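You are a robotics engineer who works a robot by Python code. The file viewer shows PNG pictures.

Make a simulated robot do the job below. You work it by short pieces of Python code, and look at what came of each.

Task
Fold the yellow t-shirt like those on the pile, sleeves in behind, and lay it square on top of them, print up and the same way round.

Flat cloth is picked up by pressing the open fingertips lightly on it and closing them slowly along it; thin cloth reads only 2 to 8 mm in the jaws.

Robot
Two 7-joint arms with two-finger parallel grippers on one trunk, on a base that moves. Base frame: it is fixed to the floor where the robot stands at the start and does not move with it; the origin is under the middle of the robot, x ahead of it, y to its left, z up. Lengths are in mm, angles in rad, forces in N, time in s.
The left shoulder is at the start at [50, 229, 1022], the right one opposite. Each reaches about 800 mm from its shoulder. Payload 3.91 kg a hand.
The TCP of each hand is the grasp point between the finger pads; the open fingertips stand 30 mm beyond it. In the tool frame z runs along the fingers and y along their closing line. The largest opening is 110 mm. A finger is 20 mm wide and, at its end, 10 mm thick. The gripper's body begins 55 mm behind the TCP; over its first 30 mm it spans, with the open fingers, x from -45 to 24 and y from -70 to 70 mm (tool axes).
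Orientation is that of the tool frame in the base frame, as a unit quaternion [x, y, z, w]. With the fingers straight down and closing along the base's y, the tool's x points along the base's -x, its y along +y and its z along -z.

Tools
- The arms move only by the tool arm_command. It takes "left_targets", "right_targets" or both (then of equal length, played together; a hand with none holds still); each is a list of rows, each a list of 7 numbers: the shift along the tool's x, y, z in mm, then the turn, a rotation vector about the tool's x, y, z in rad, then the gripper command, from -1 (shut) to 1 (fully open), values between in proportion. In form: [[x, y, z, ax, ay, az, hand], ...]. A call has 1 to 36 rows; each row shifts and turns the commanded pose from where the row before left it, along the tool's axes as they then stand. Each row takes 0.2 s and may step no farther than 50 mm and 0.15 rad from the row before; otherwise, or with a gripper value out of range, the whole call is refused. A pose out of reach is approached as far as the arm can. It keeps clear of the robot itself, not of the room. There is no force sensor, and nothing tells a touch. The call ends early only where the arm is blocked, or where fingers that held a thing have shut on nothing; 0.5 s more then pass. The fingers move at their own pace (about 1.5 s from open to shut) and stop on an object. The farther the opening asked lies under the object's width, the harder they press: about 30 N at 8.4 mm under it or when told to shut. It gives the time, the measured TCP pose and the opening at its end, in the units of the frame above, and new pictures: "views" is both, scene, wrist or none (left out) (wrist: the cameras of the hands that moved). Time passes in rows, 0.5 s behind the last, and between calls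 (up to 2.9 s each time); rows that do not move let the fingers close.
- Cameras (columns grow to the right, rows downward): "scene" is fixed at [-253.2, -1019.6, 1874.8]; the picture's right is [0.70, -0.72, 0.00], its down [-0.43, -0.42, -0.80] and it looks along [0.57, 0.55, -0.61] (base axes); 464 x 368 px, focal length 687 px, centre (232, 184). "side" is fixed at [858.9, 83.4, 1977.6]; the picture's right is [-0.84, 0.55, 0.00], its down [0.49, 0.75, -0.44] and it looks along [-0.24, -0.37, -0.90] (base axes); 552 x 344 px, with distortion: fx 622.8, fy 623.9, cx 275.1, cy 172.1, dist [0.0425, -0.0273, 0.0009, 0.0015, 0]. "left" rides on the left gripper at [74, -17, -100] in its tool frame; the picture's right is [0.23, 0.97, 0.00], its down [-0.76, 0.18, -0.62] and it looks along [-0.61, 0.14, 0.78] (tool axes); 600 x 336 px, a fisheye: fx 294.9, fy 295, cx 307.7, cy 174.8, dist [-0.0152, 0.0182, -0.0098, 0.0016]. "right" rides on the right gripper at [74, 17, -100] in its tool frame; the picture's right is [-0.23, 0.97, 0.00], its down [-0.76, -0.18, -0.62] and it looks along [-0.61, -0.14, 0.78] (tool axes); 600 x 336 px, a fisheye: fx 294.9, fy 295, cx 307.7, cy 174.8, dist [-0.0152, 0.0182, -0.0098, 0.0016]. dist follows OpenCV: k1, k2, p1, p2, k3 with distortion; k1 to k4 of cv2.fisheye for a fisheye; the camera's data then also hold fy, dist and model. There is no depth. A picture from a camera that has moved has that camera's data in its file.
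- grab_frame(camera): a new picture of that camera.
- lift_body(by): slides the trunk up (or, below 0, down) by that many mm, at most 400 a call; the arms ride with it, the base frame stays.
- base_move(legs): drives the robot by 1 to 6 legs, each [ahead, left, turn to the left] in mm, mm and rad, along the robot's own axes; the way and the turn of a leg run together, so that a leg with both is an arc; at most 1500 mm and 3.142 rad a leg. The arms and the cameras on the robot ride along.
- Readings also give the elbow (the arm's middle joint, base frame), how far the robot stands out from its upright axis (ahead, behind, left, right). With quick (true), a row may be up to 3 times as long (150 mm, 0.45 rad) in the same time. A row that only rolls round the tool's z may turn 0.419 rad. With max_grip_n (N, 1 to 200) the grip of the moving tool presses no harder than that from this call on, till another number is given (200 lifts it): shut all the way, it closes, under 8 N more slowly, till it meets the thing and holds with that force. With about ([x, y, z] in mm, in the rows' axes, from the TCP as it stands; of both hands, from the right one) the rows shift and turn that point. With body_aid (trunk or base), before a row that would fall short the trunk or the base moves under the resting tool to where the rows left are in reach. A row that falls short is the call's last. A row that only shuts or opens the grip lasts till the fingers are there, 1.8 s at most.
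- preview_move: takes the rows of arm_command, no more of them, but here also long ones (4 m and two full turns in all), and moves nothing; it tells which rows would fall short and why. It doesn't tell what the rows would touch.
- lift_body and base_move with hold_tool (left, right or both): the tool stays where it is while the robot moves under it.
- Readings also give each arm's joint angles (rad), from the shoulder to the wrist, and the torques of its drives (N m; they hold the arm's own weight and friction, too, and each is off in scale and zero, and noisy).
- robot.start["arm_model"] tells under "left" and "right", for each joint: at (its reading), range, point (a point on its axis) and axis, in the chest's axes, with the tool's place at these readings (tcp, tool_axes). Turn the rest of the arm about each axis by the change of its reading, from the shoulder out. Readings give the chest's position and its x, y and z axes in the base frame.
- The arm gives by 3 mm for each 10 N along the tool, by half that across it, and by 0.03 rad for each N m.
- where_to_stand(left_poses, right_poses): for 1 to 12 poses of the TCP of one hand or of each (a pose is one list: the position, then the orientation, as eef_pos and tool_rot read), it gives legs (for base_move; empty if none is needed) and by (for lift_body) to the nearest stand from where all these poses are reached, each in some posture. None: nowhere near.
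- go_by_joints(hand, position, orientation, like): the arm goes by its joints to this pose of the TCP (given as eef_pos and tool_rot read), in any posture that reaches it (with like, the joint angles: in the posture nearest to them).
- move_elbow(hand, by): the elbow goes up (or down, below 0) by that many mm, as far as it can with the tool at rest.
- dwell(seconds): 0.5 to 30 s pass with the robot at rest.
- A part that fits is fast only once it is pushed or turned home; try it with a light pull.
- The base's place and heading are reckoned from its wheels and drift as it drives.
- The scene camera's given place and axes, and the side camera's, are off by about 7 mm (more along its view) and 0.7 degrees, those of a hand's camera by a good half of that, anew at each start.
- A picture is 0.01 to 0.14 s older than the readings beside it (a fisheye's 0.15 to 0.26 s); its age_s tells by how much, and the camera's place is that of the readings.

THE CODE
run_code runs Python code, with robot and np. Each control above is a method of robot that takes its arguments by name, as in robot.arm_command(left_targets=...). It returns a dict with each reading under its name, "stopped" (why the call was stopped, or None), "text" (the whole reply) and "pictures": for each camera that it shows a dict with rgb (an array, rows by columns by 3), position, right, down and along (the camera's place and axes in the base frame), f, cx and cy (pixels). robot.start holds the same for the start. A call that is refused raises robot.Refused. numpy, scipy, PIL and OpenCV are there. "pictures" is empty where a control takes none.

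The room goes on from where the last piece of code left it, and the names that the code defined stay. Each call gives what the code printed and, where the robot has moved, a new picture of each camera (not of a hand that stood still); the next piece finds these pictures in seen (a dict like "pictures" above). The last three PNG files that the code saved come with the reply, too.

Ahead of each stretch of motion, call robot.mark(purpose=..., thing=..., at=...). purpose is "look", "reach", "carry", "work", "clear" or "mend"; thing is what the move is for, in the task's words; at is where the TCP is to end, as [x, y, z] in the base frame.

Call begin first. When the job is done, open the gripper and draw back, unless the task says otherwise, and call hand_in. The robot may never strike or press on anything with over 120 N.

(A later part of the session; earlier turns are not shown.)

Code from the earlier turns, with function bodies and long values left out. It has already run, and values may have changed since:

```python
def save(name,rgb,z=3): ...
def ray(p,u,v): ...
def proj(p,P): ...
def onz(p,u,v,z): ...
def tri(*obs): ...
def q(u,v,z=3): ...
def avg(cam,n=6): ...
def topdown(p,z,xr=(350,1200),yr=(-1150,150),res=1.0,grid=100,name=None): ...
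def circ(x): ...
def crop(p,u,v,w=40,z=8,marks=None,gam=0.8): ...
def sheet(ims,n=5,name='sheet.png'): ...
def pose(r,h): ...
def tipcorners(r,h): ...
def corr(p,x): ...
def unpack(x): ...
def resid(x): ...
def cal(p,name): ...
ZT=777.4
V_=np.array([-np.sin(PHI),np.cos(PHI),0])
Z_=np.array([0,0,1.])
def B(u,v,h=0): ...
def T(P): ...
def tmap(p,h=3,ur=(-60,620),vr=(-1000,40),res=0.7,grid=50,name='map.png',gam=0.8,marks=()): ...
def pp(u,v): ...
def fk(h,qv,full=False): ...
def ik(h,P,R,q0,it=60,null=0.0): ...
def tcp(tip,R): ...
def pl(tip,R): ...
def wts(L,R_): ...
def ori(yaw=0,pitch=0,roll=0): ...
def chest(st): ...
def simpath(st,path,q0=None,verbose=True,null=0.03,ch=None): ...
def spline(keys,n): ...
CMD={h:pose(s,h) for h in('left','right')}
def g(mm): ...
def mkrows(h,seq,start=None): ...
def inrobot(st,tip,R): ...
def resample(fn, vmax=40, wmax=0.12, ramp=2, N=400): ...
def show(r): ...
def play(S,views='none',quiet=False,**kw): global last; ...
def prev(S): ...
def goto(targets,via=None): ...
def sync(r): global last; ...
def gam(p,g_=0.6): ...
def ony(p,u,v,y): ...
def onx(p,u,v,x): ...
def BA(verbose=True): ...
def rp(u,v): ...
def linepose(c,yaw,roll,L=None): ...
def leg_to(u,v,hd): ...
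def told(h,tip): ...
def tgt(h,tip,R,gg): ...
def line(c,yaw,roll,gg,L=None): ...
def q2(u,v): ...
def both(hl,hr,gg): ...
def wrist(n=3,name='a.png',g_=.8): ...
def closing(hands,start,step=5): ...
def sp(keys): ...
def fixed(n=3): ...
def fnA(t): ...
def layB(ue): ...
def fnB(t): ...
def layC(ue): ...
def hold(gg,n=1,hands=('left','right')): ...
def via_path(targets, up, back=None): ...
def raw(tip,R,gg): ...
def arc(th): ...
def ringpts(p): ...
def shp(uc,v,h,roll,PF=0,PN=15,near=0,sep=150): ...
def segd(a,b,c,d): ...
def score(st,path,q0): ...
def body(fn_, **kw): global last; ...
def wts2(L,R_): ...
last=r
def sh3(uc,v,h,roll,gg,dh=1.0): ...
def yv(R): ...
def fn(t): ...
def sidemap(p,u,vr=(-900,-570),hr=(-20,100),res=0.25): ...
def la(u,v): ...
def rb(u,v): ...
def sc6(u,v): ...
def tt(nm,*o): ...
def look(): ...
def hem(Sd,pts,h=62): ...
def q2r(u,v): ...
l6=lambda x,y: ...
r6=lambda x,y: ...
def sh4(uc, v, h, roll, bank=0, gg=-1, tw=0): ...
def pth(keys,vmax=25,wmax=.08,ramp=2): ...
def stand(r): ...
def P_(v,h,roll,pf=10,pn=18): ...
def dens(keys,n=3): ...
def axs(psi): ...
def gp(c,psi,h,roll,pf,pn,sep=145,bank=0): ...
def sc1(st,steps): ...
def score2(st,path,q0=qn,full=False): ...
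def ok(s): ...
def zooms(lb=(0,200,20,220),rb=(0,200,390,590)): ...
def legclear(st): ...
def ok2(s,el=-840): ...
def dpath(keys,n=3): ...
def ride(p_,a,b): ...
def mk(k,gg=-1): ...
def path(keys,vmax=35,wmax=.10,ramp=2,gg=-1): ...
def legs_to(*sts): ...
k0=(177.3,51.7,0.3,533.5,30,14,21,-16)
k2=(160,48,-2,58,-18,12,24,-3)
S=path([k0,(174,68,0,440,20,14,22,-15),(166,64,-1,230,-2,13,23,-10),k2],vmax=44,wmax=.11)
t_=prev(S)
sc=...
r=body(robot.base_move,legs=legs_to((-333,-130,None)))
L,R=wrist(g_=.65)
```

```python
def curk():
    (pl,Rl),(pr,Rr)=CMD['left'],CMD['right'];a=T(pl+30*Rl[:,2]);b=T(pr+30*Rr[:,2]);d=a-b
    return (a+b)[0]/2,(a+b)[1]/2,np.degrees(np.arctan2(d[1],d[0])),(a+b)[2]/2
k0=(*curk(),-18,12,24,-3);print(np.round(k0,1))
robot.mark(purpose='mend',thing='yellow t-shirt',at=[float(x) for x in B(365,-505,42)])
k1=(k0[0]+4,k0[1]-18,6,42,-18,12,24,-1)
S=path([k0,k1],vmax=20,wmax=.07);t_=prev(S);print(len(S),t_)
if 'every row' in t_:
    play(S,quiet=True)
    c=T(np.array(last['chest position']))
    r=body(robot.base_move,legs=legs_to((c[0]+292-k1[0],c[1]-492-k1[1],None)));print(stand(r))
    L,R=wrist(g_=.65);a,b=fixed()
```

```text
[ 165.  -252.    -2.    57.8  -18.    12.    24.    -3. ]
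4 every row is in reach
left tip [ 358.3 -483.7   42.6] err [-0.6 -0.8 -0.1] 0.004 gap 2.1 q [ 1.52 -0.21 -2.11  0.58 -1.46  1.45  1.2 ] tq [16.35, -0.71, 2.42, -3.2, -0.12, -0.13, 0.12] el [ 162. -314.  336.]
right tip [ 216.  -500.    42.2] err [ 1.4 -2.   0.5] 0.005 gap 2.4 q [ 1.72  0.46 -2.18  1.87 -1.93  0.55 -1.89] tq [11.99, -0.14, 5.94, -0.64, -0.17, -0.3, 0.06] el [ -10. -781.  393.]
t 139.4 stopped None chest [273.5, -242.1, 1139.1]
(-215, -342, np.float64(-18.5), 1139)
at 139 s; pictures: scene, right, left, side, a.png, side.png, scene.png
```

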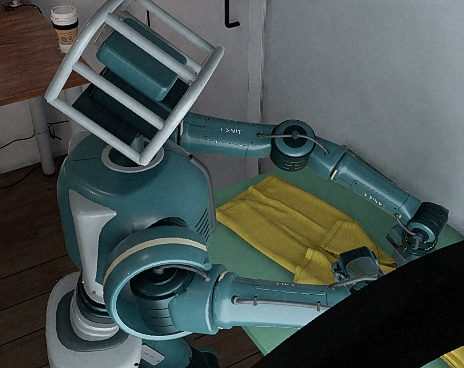

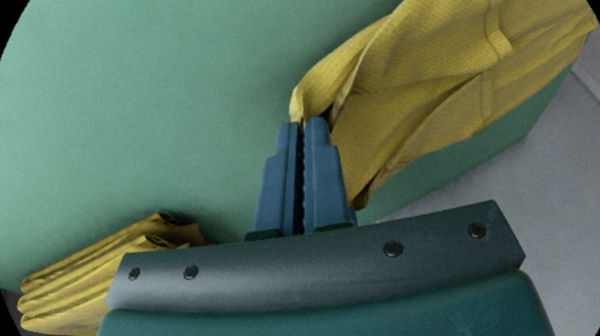

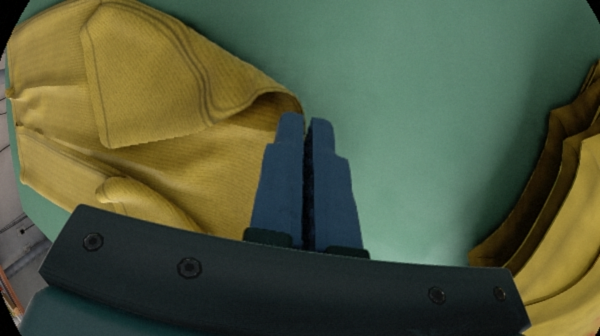

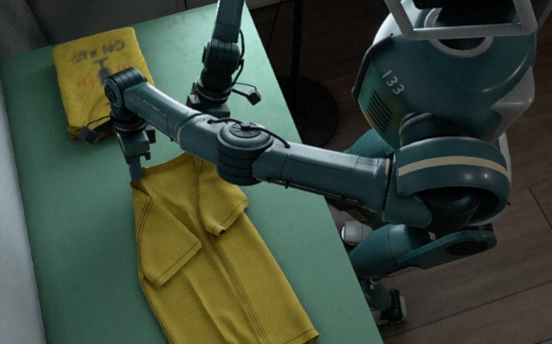

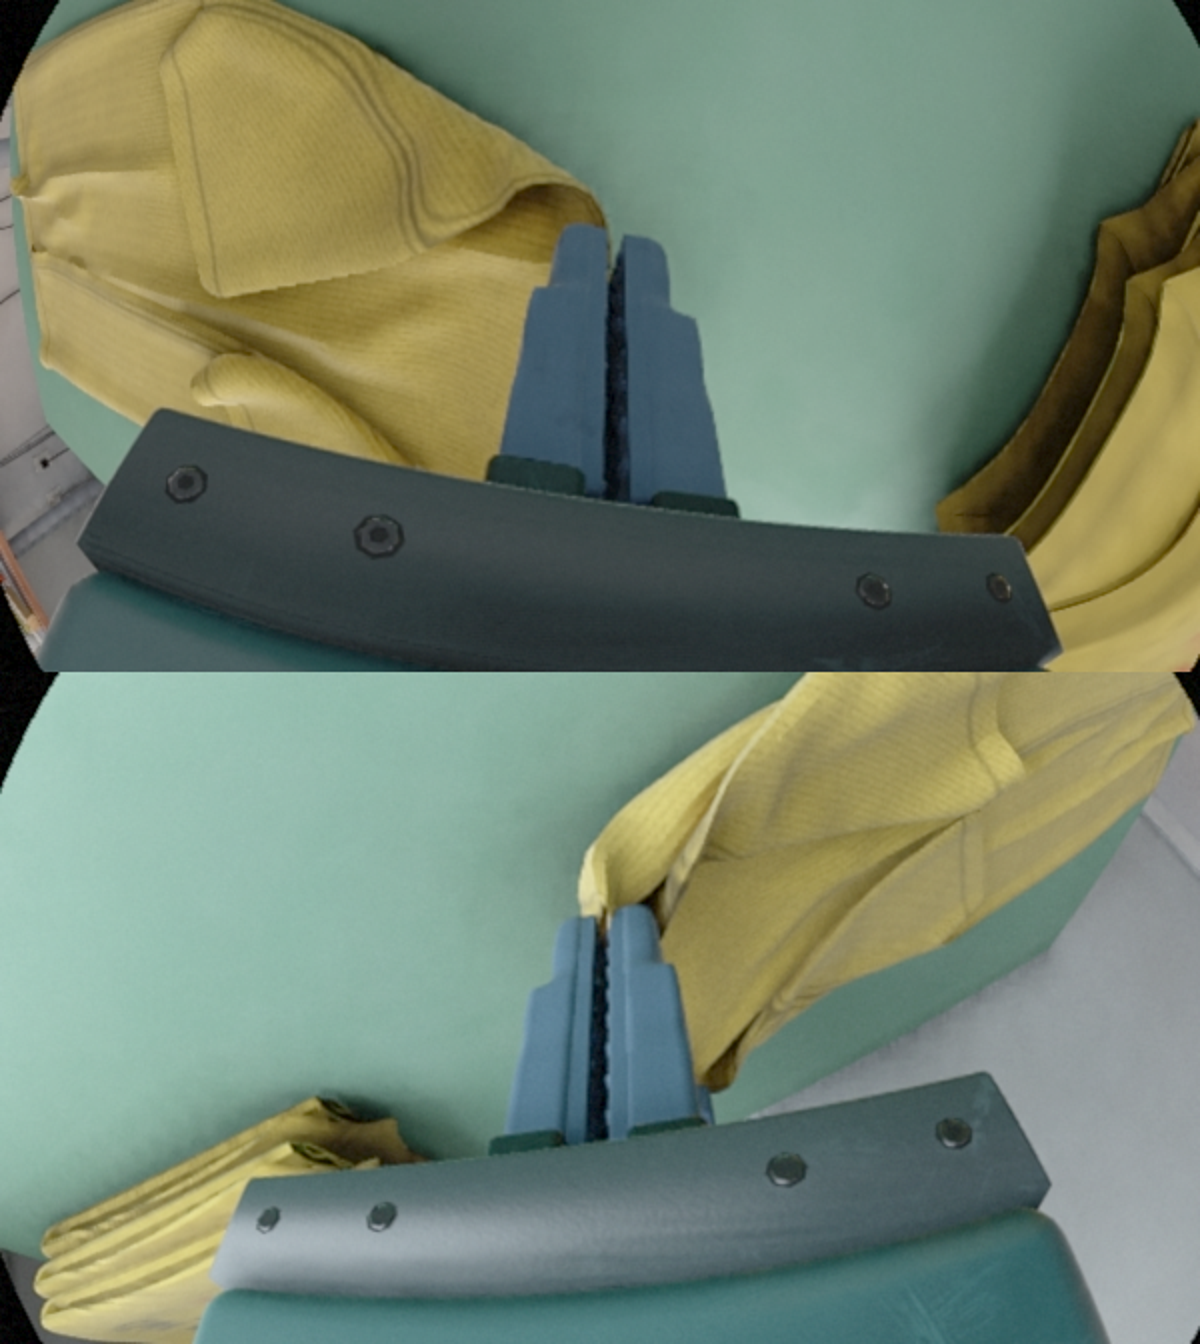

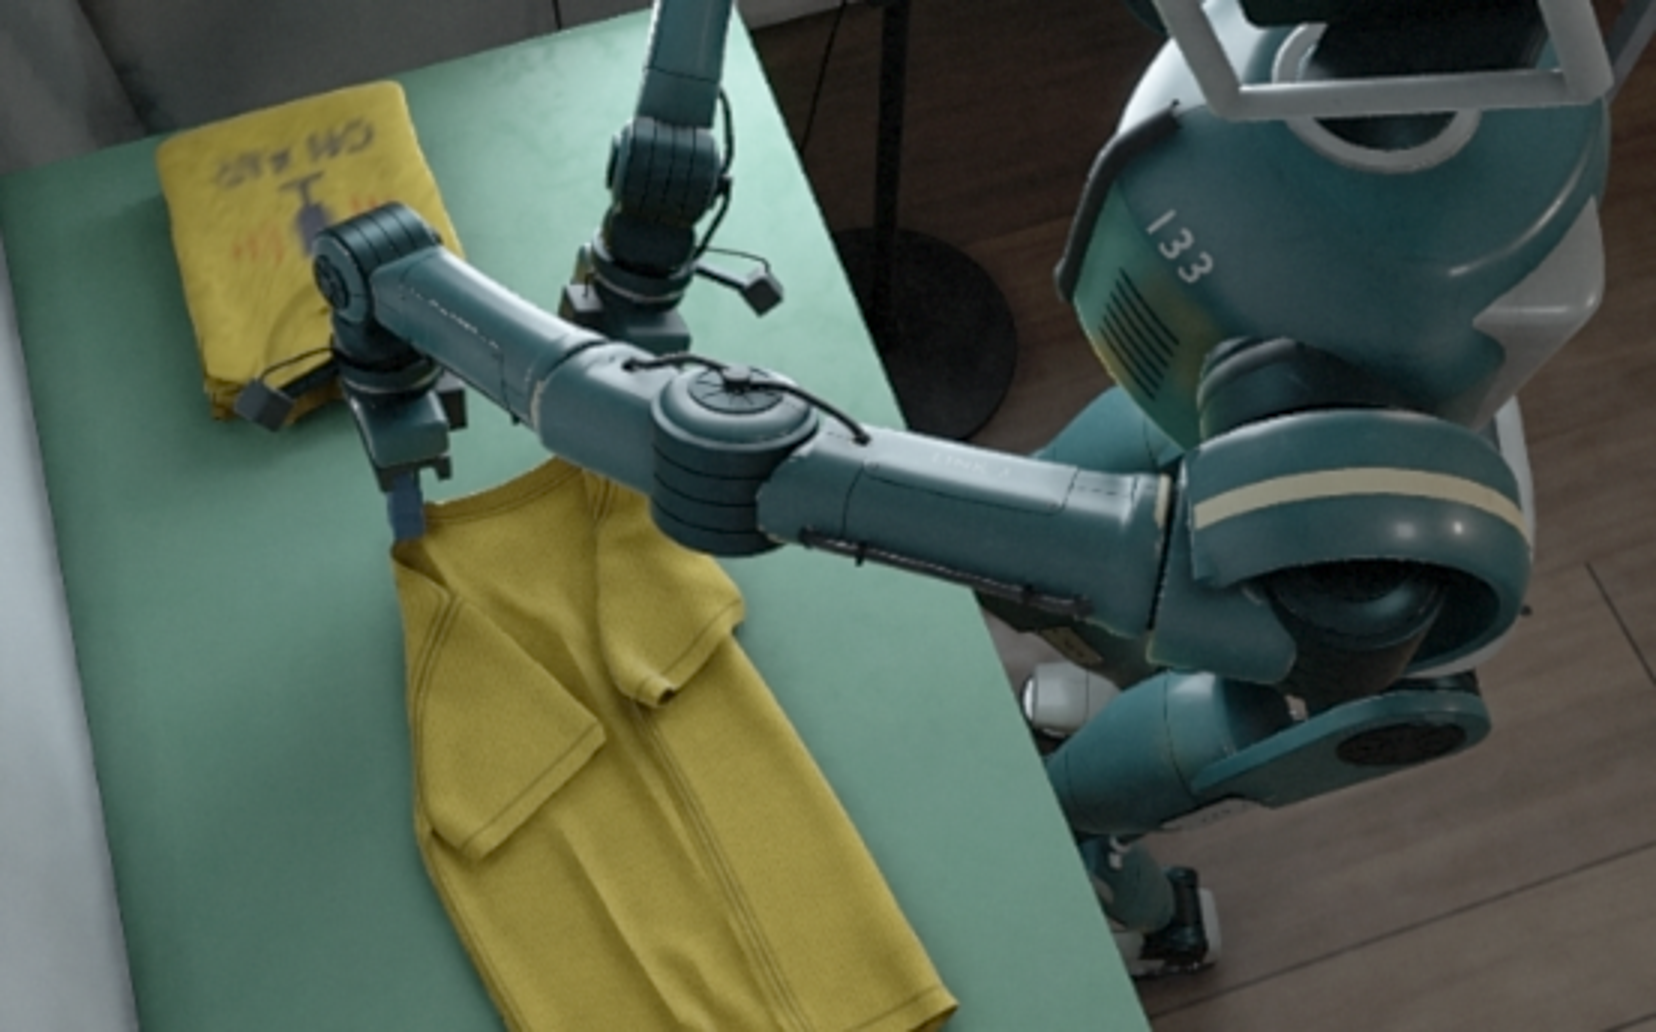

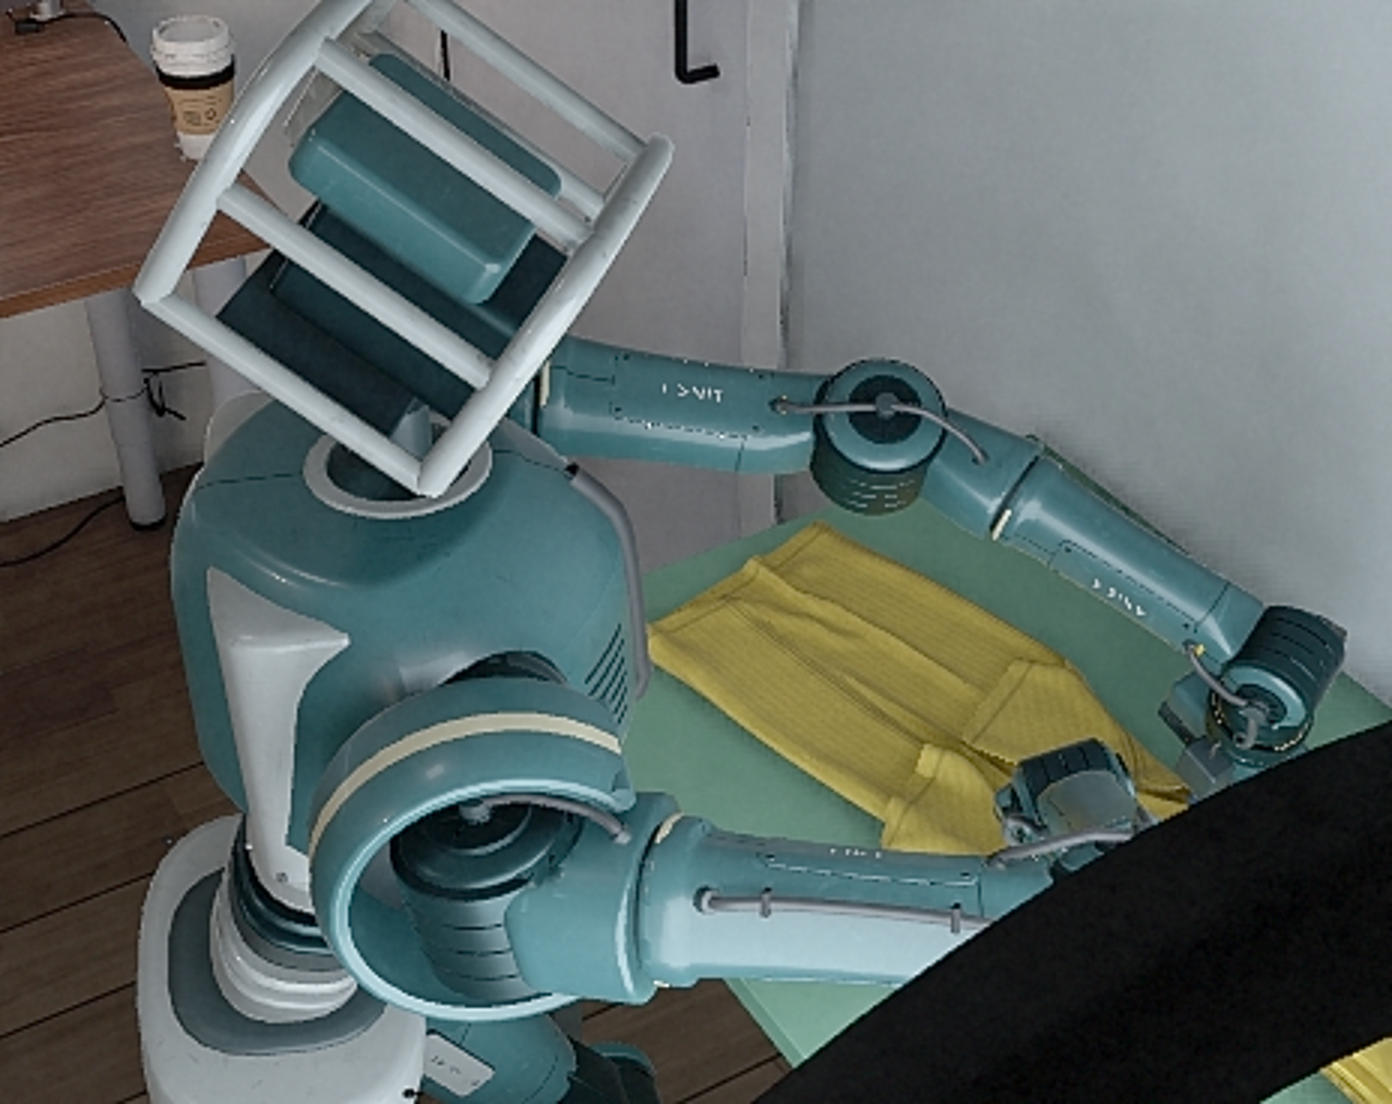

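```python
def maps(h=5,ur=(0,520),vr=(-680,30),res=.55,n=6):
    a,b=cal(avg('side',n),'side'),cal(avg('scene',n),'scene')
    tmap(a,h=h,ur=ur,vr=vr,res=res,name='m1.png',gam=.65);tmap(b,h=h,ur=ur,vr=vr,res=res,name='m2.png',gam=.9);return a,b
a,b=maps()
_=tmap(L,h=5,ur=(0,520),vr=(-680,30),res=.55,name='m3.png',gam=.65)
```

```text
at 139 s; pictures: m1.png, m2.png, m3.png
```

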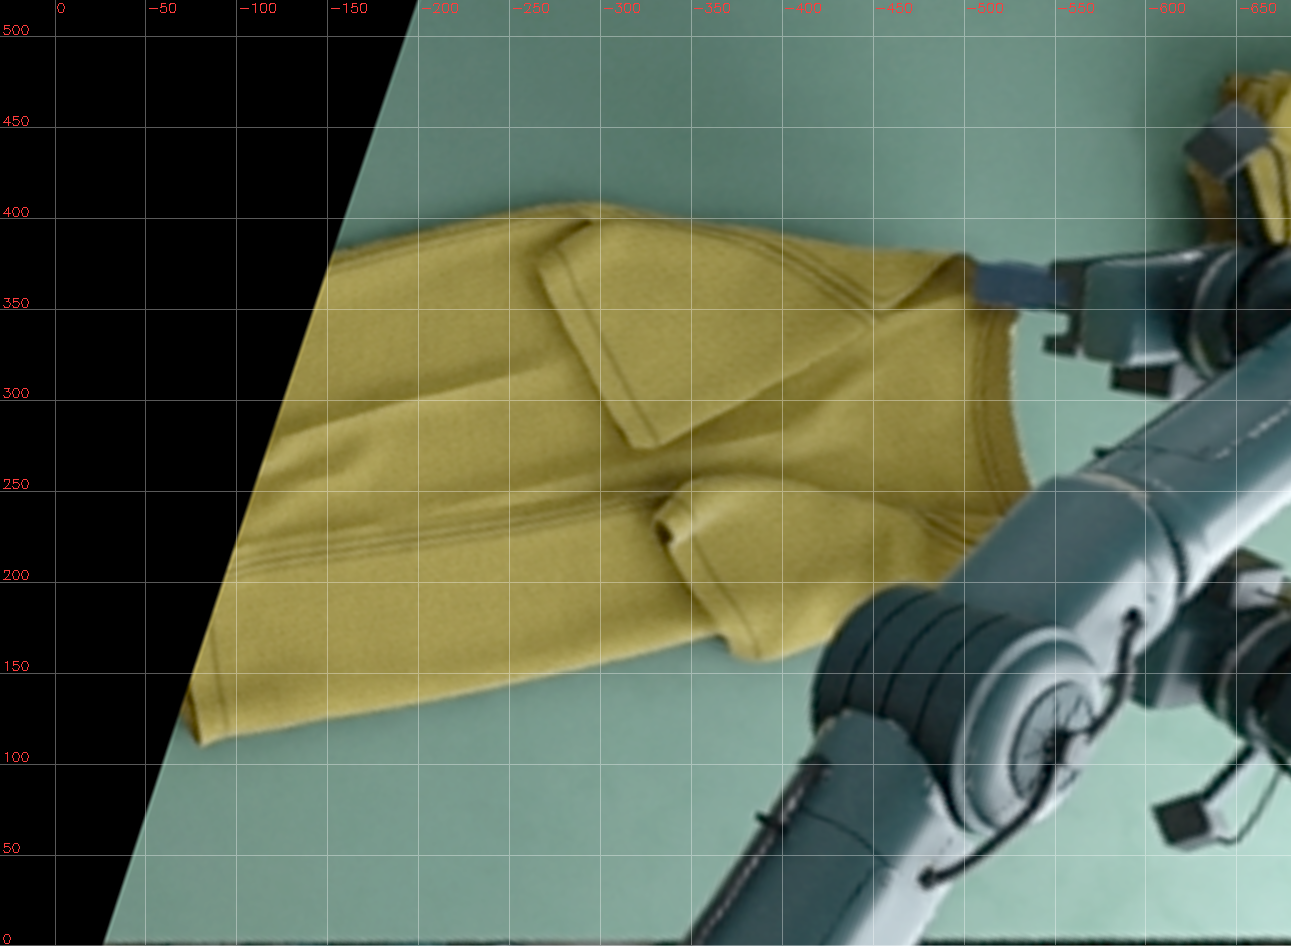

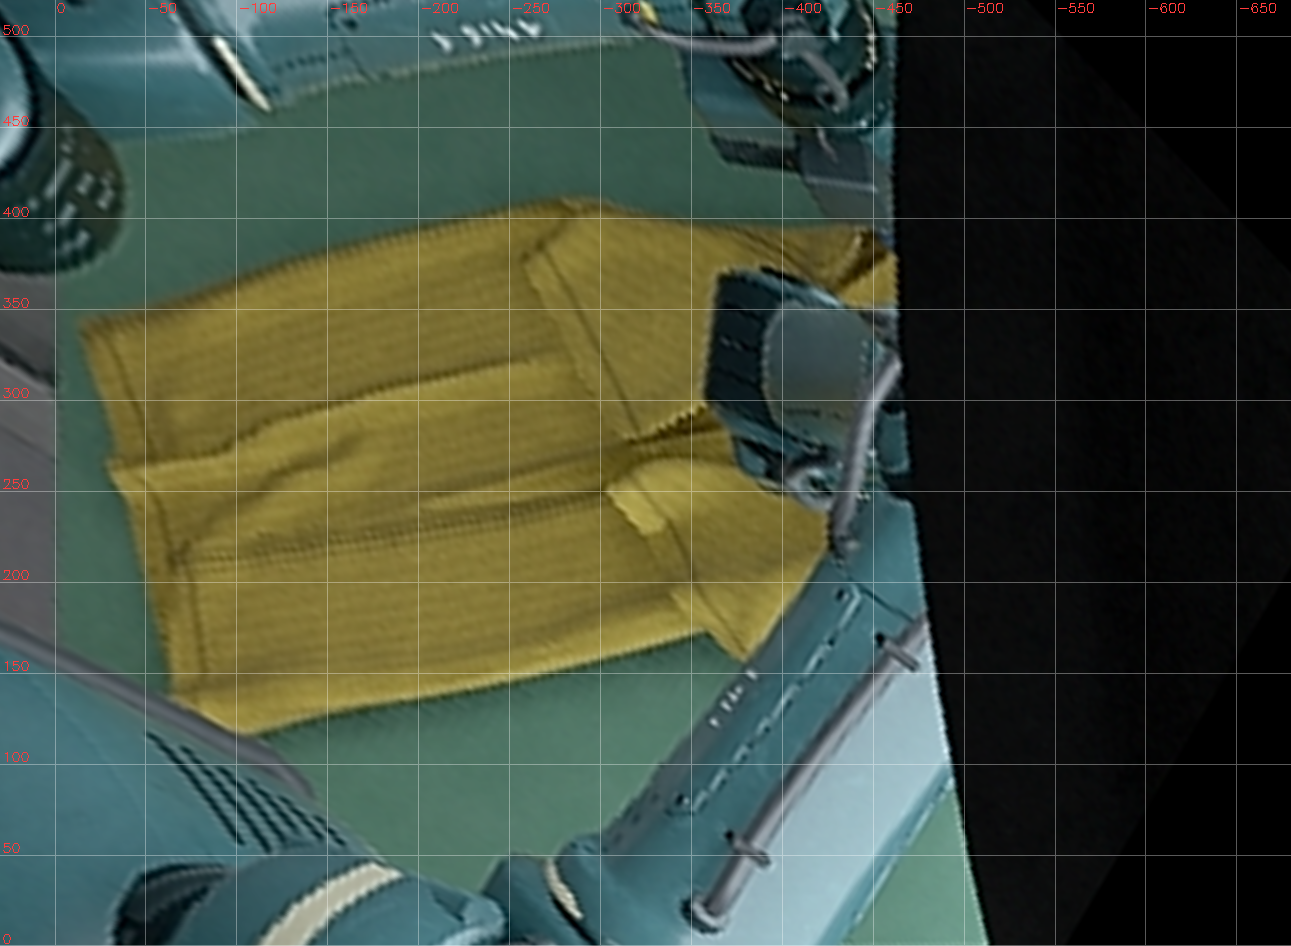

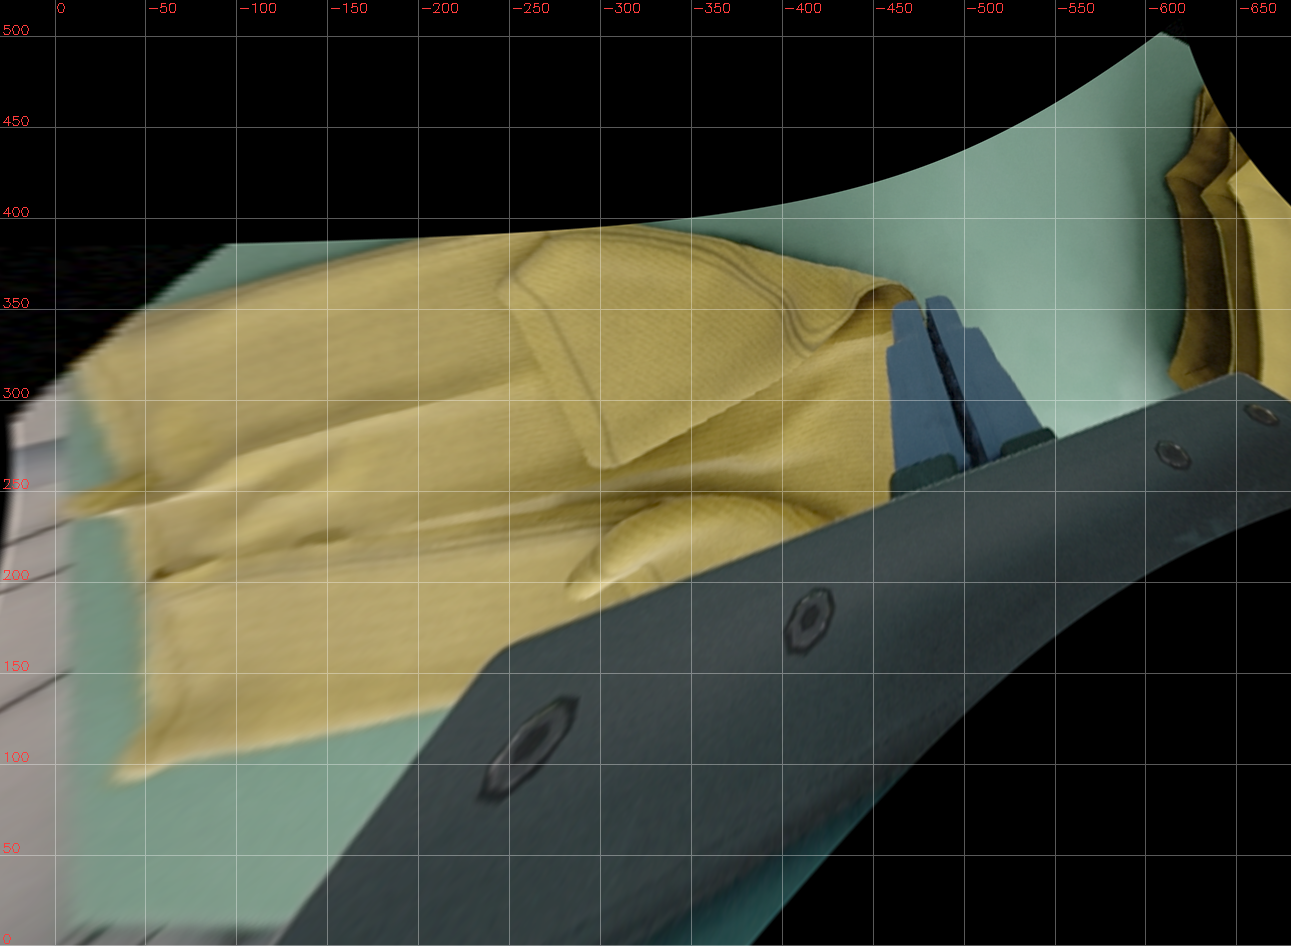

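```python
k0=(*curk(),-18,12,24,-1);print(np.round(k0,1))
k1=(287,-503,10.5,10,-18,13,24,0)
S=path([k0,(287,-500,9,26,-18,13,24,0),k1],vmax=16,wmax=.05)
k2=(288,-505,10.5,15,-18,13,24,0)
S+=[mk(k1,g(16)),mk(k2,g(26)),mk(k2,g(26))]
t_=prev(S);print(len(S),t_)
robot.mark(purpose='mend',thing='yellow t-shirt',at=[float(x) for x in B(357,-490,40)])
if 'every row' in t_:
    play(S)
    tg={'left':raw((335,-300,95),ori(207,-10,0),g(36)),'right':raw((150,-390,95),ori(12,15,0),g(44))}
    up={'left':Z_*70-V_*5,'right':Z_*70-V_*10}
    S=resample(via_path(tg,up,{'left':Z_*15,'right':Z_*15}),vmax=38,wmax=.11)
    t_=prev(S);print(len(S),t_)
    if 'every row' in t_:
        robot.mark(purpose='mend',thing='yellow t-shirt',at=[float(x) for x in B(335,-300,125)])
        play(S);L,R=wrist(g_=.65);a,b=fixed()
```

```text
[ 286.7 -490.4    6.    42.2  -18.    12.    24.    -1. ]
8 every row is in reach
left tip [ 357.9 -492.6   14.9] err [-1.4 -0.6 -0.1] 0.005 gap 26.1 q [ 1.36 -0.37 -2.07  0.21 -1.54  1.47  1.11] tq [15.45, -1.62, 1.11, -3.09, -0.18, -0.12, 0.01] el [ 125. -350.  294.]
right tip [ 218.8 -521.    16.3] err [ 2.1 -2.7  1.3] 0.006 gap 26.4 q [ 1.64  0.51 -2.18  1.79 -1.81  0.5  -2.17] tq [12.18, 0.75, 5.98, -0.49, -0.08, -0.4, 0.06] el [ -18. -793.  371.]
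t 141.7 stopped None chest [273.7, -243.0, 1138.2]
9 every row is in reach
left tip [ 334.4 -300.8   94.7] err [-0.5 -0.6 -0.2] 0.007 gap 36.0 q [ 1.78  0.67 -2.02  1.69 -1.61  1.27  1.8 ] tq [12.95, -2.39, 5.92, -1.91, 0.09, -0.23, 0.04] el [199. -51. 407.]
right tip [ 151.3 -392.1   95.8] err [ 1.2 -2.   0.8] 0.005 gap 44.4 q [ 1.89  0.04 -2.02  1.93 -1.7   1.   -1.74] tq [10.9, 2.35, 5.52, -1.97, -0.11, 0.08, -0.02] el [  44. -664.  451.]
t 143.8 stopped None chest [273.4, -242.6, 1139.1]
at 144 s; pictures: scene, right, left, side, a.png, side.png, scene.png
```

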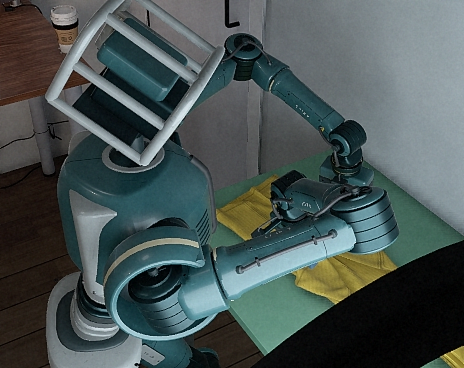

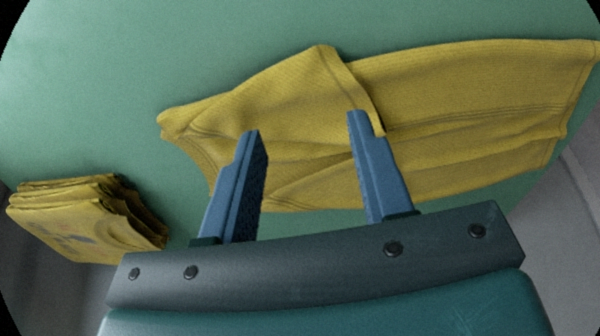

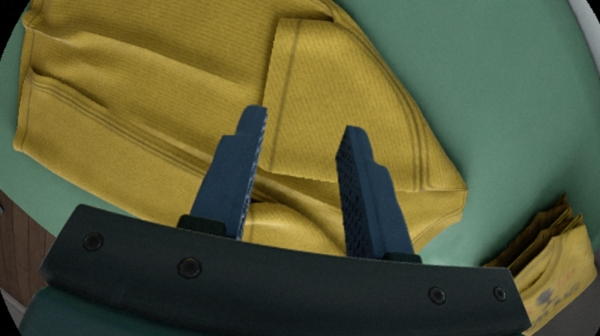

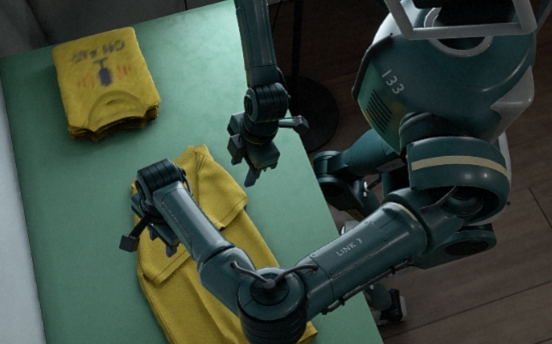

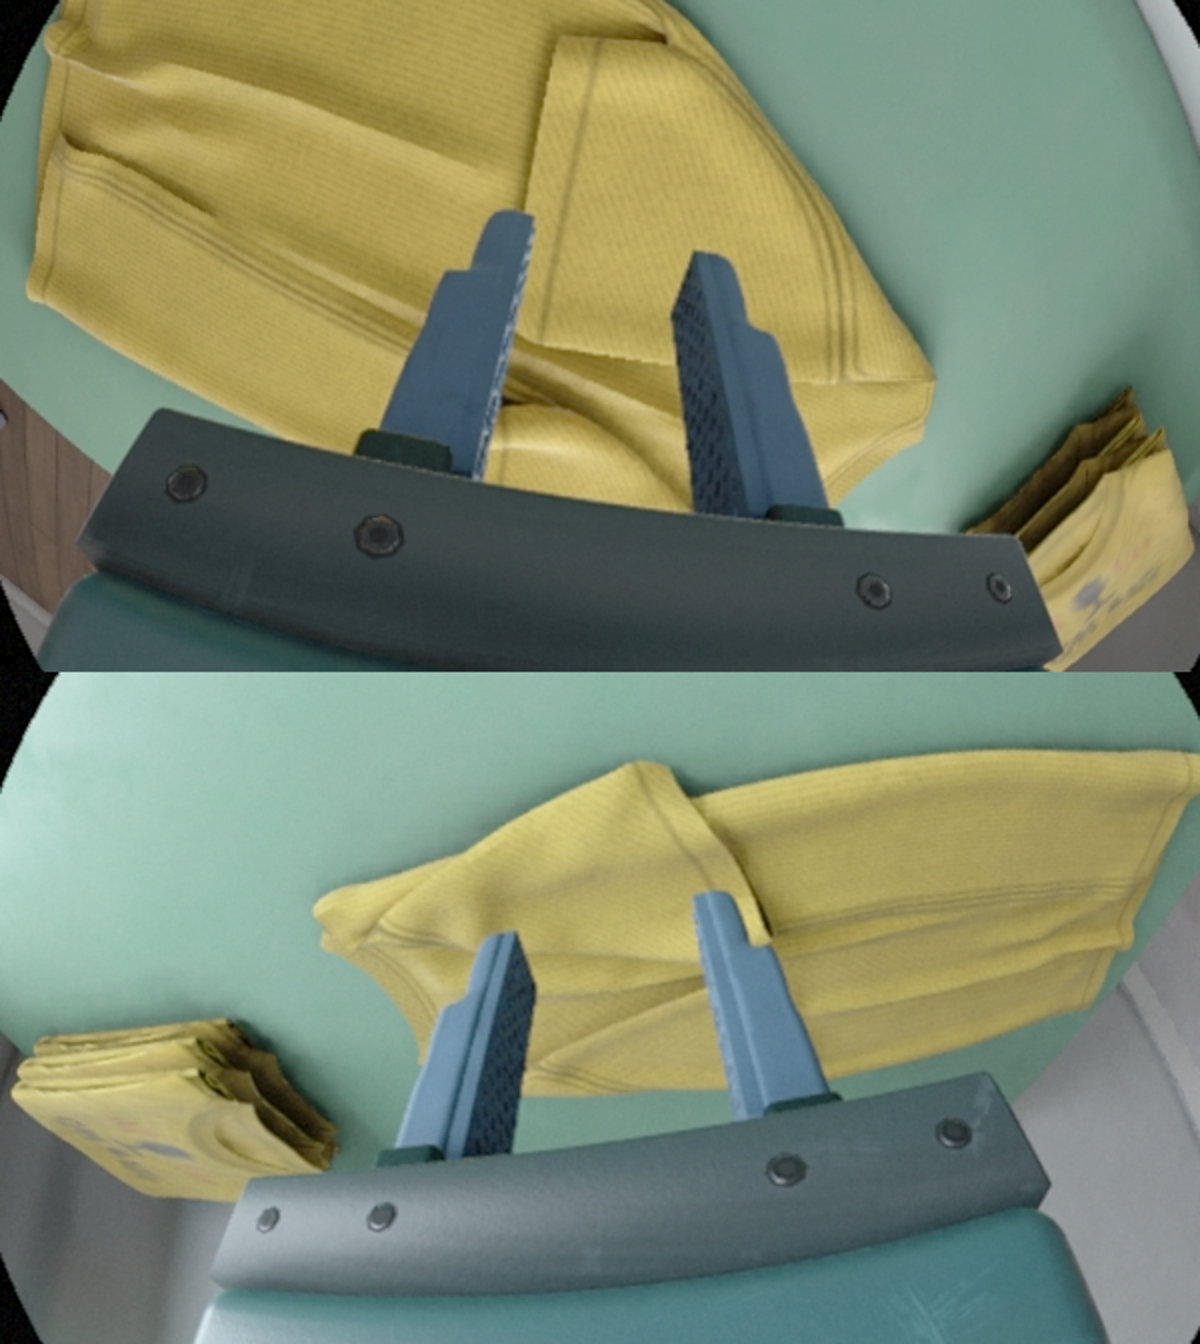

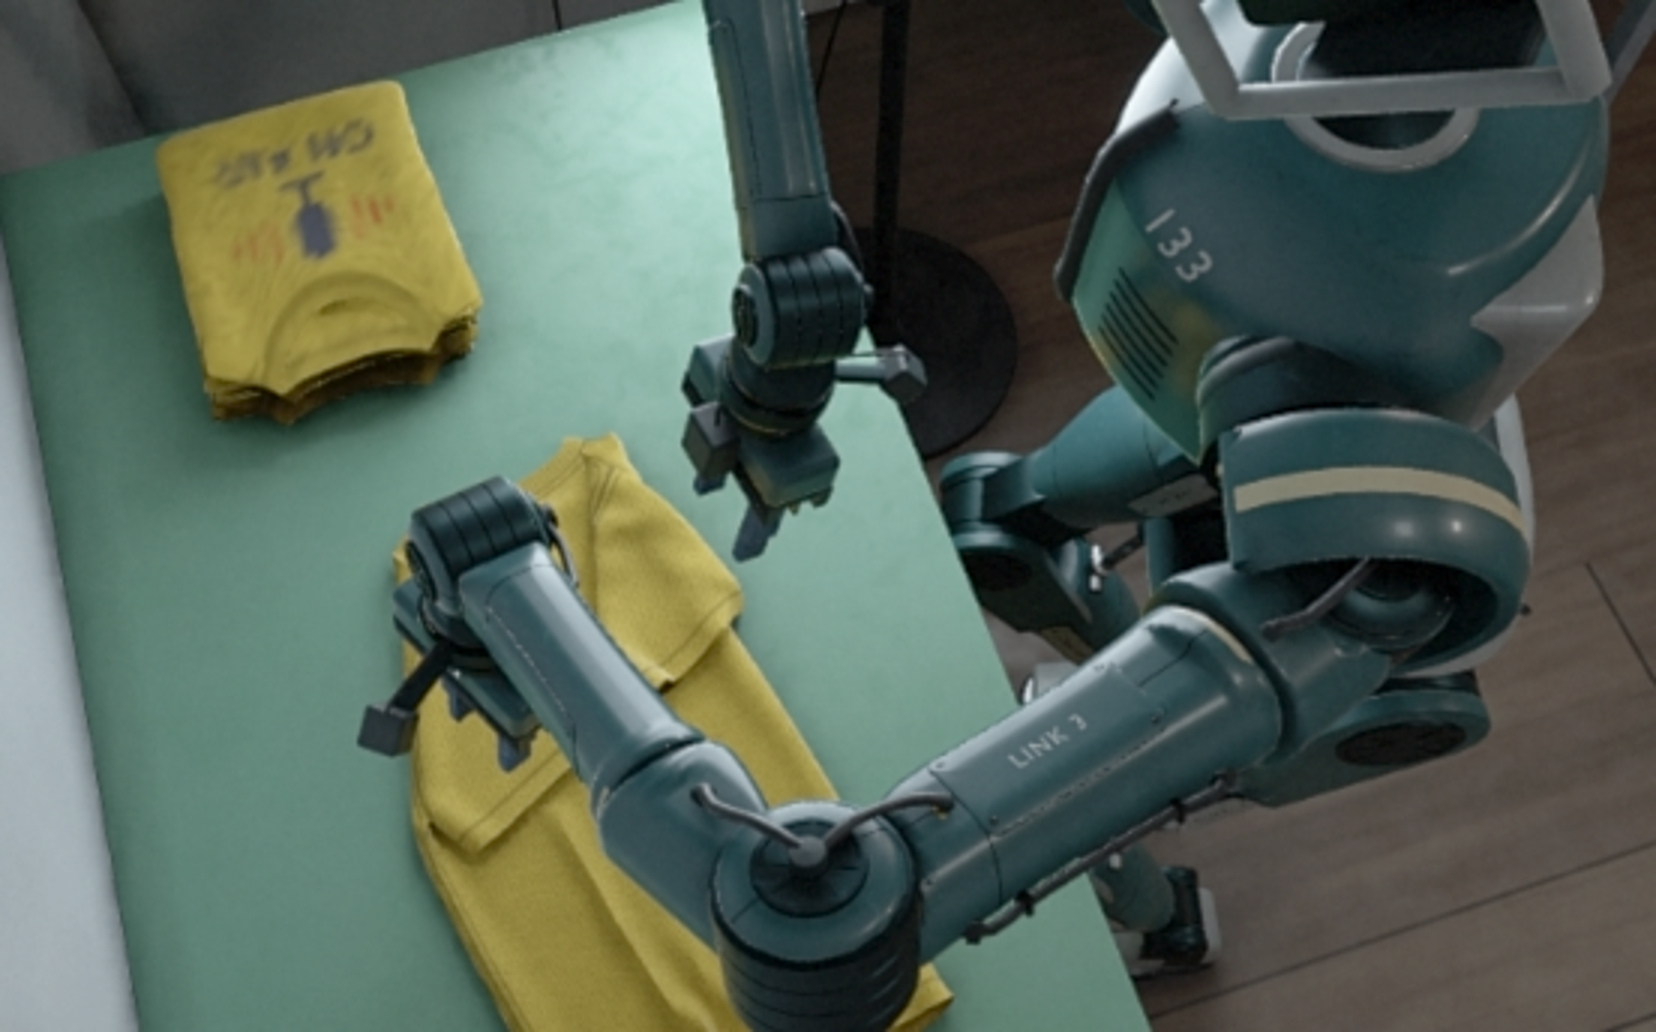

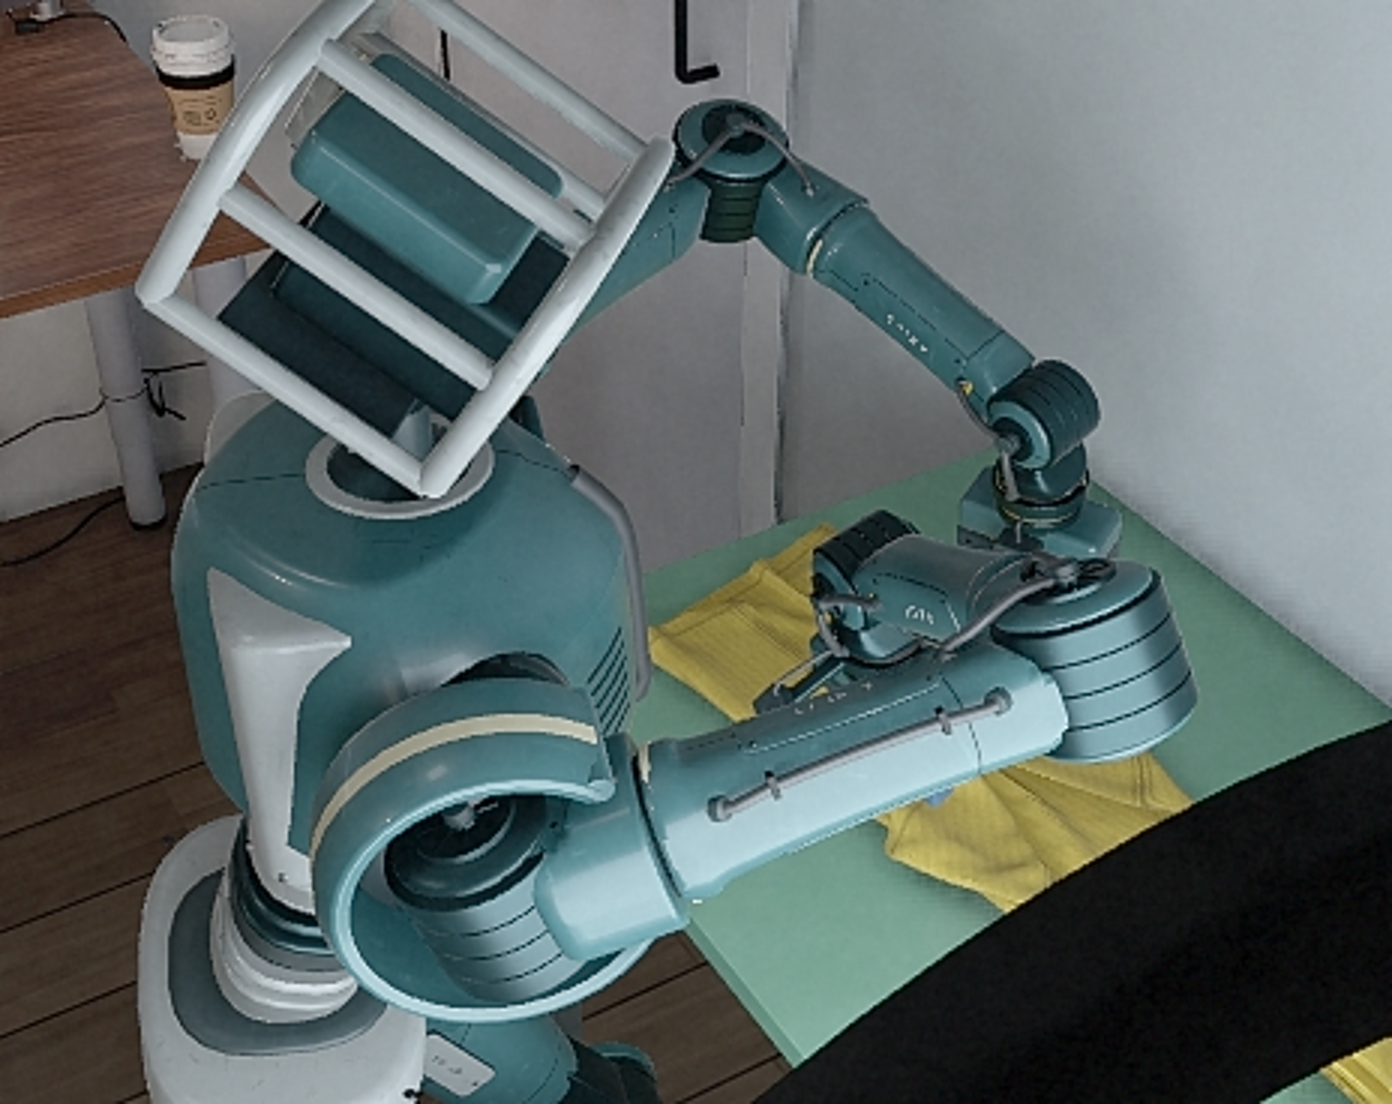

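```python
L,R=wrist(n=6,g_=.65,name='x.png')
kw=dict(ur=(60,460),vr=(-660,-160),res=.4)
_=tmap(L,h=8,name='m1.png',gam=.8,**kw);_=tmap(R,h=8,name='m2.png',gam=.8,**kw);_=tmap(cal(avg('side',6),'side'),h=8,name='m3.png',gam=.6,**kw)
qL=lambda x,y:(L,(x+.5)/2-.5,(y+.5)/2-.5);qR=lambda x,y:(R,(x+.5)/2-.5,(y-672+.5)/2-.5)
for nm,o in dict(hemridge=[qL(47,40),qR(1132,945)],nearhem=[qL(30,296),qR(1197,757)],farsh=[qL(934,381),qR(497,1090)],pile_tip=[qL(1072,428),qR(340,1135)]).items():
    X,e=tri(*o);print(nm,T(X).round(),e)
```

```text
hemridge [243. -35.   9.] [1.1, 1.1]
nearhem [101. -69.   4.] [3.6, 3.6]
farsh [ 367. -468.   15.] [8.1, 8.1]
pile_tip [ 418. -598.   15.] [1.6, 1.6]
at 144 s; pictures: m1.png, m2.png, m3.png
```

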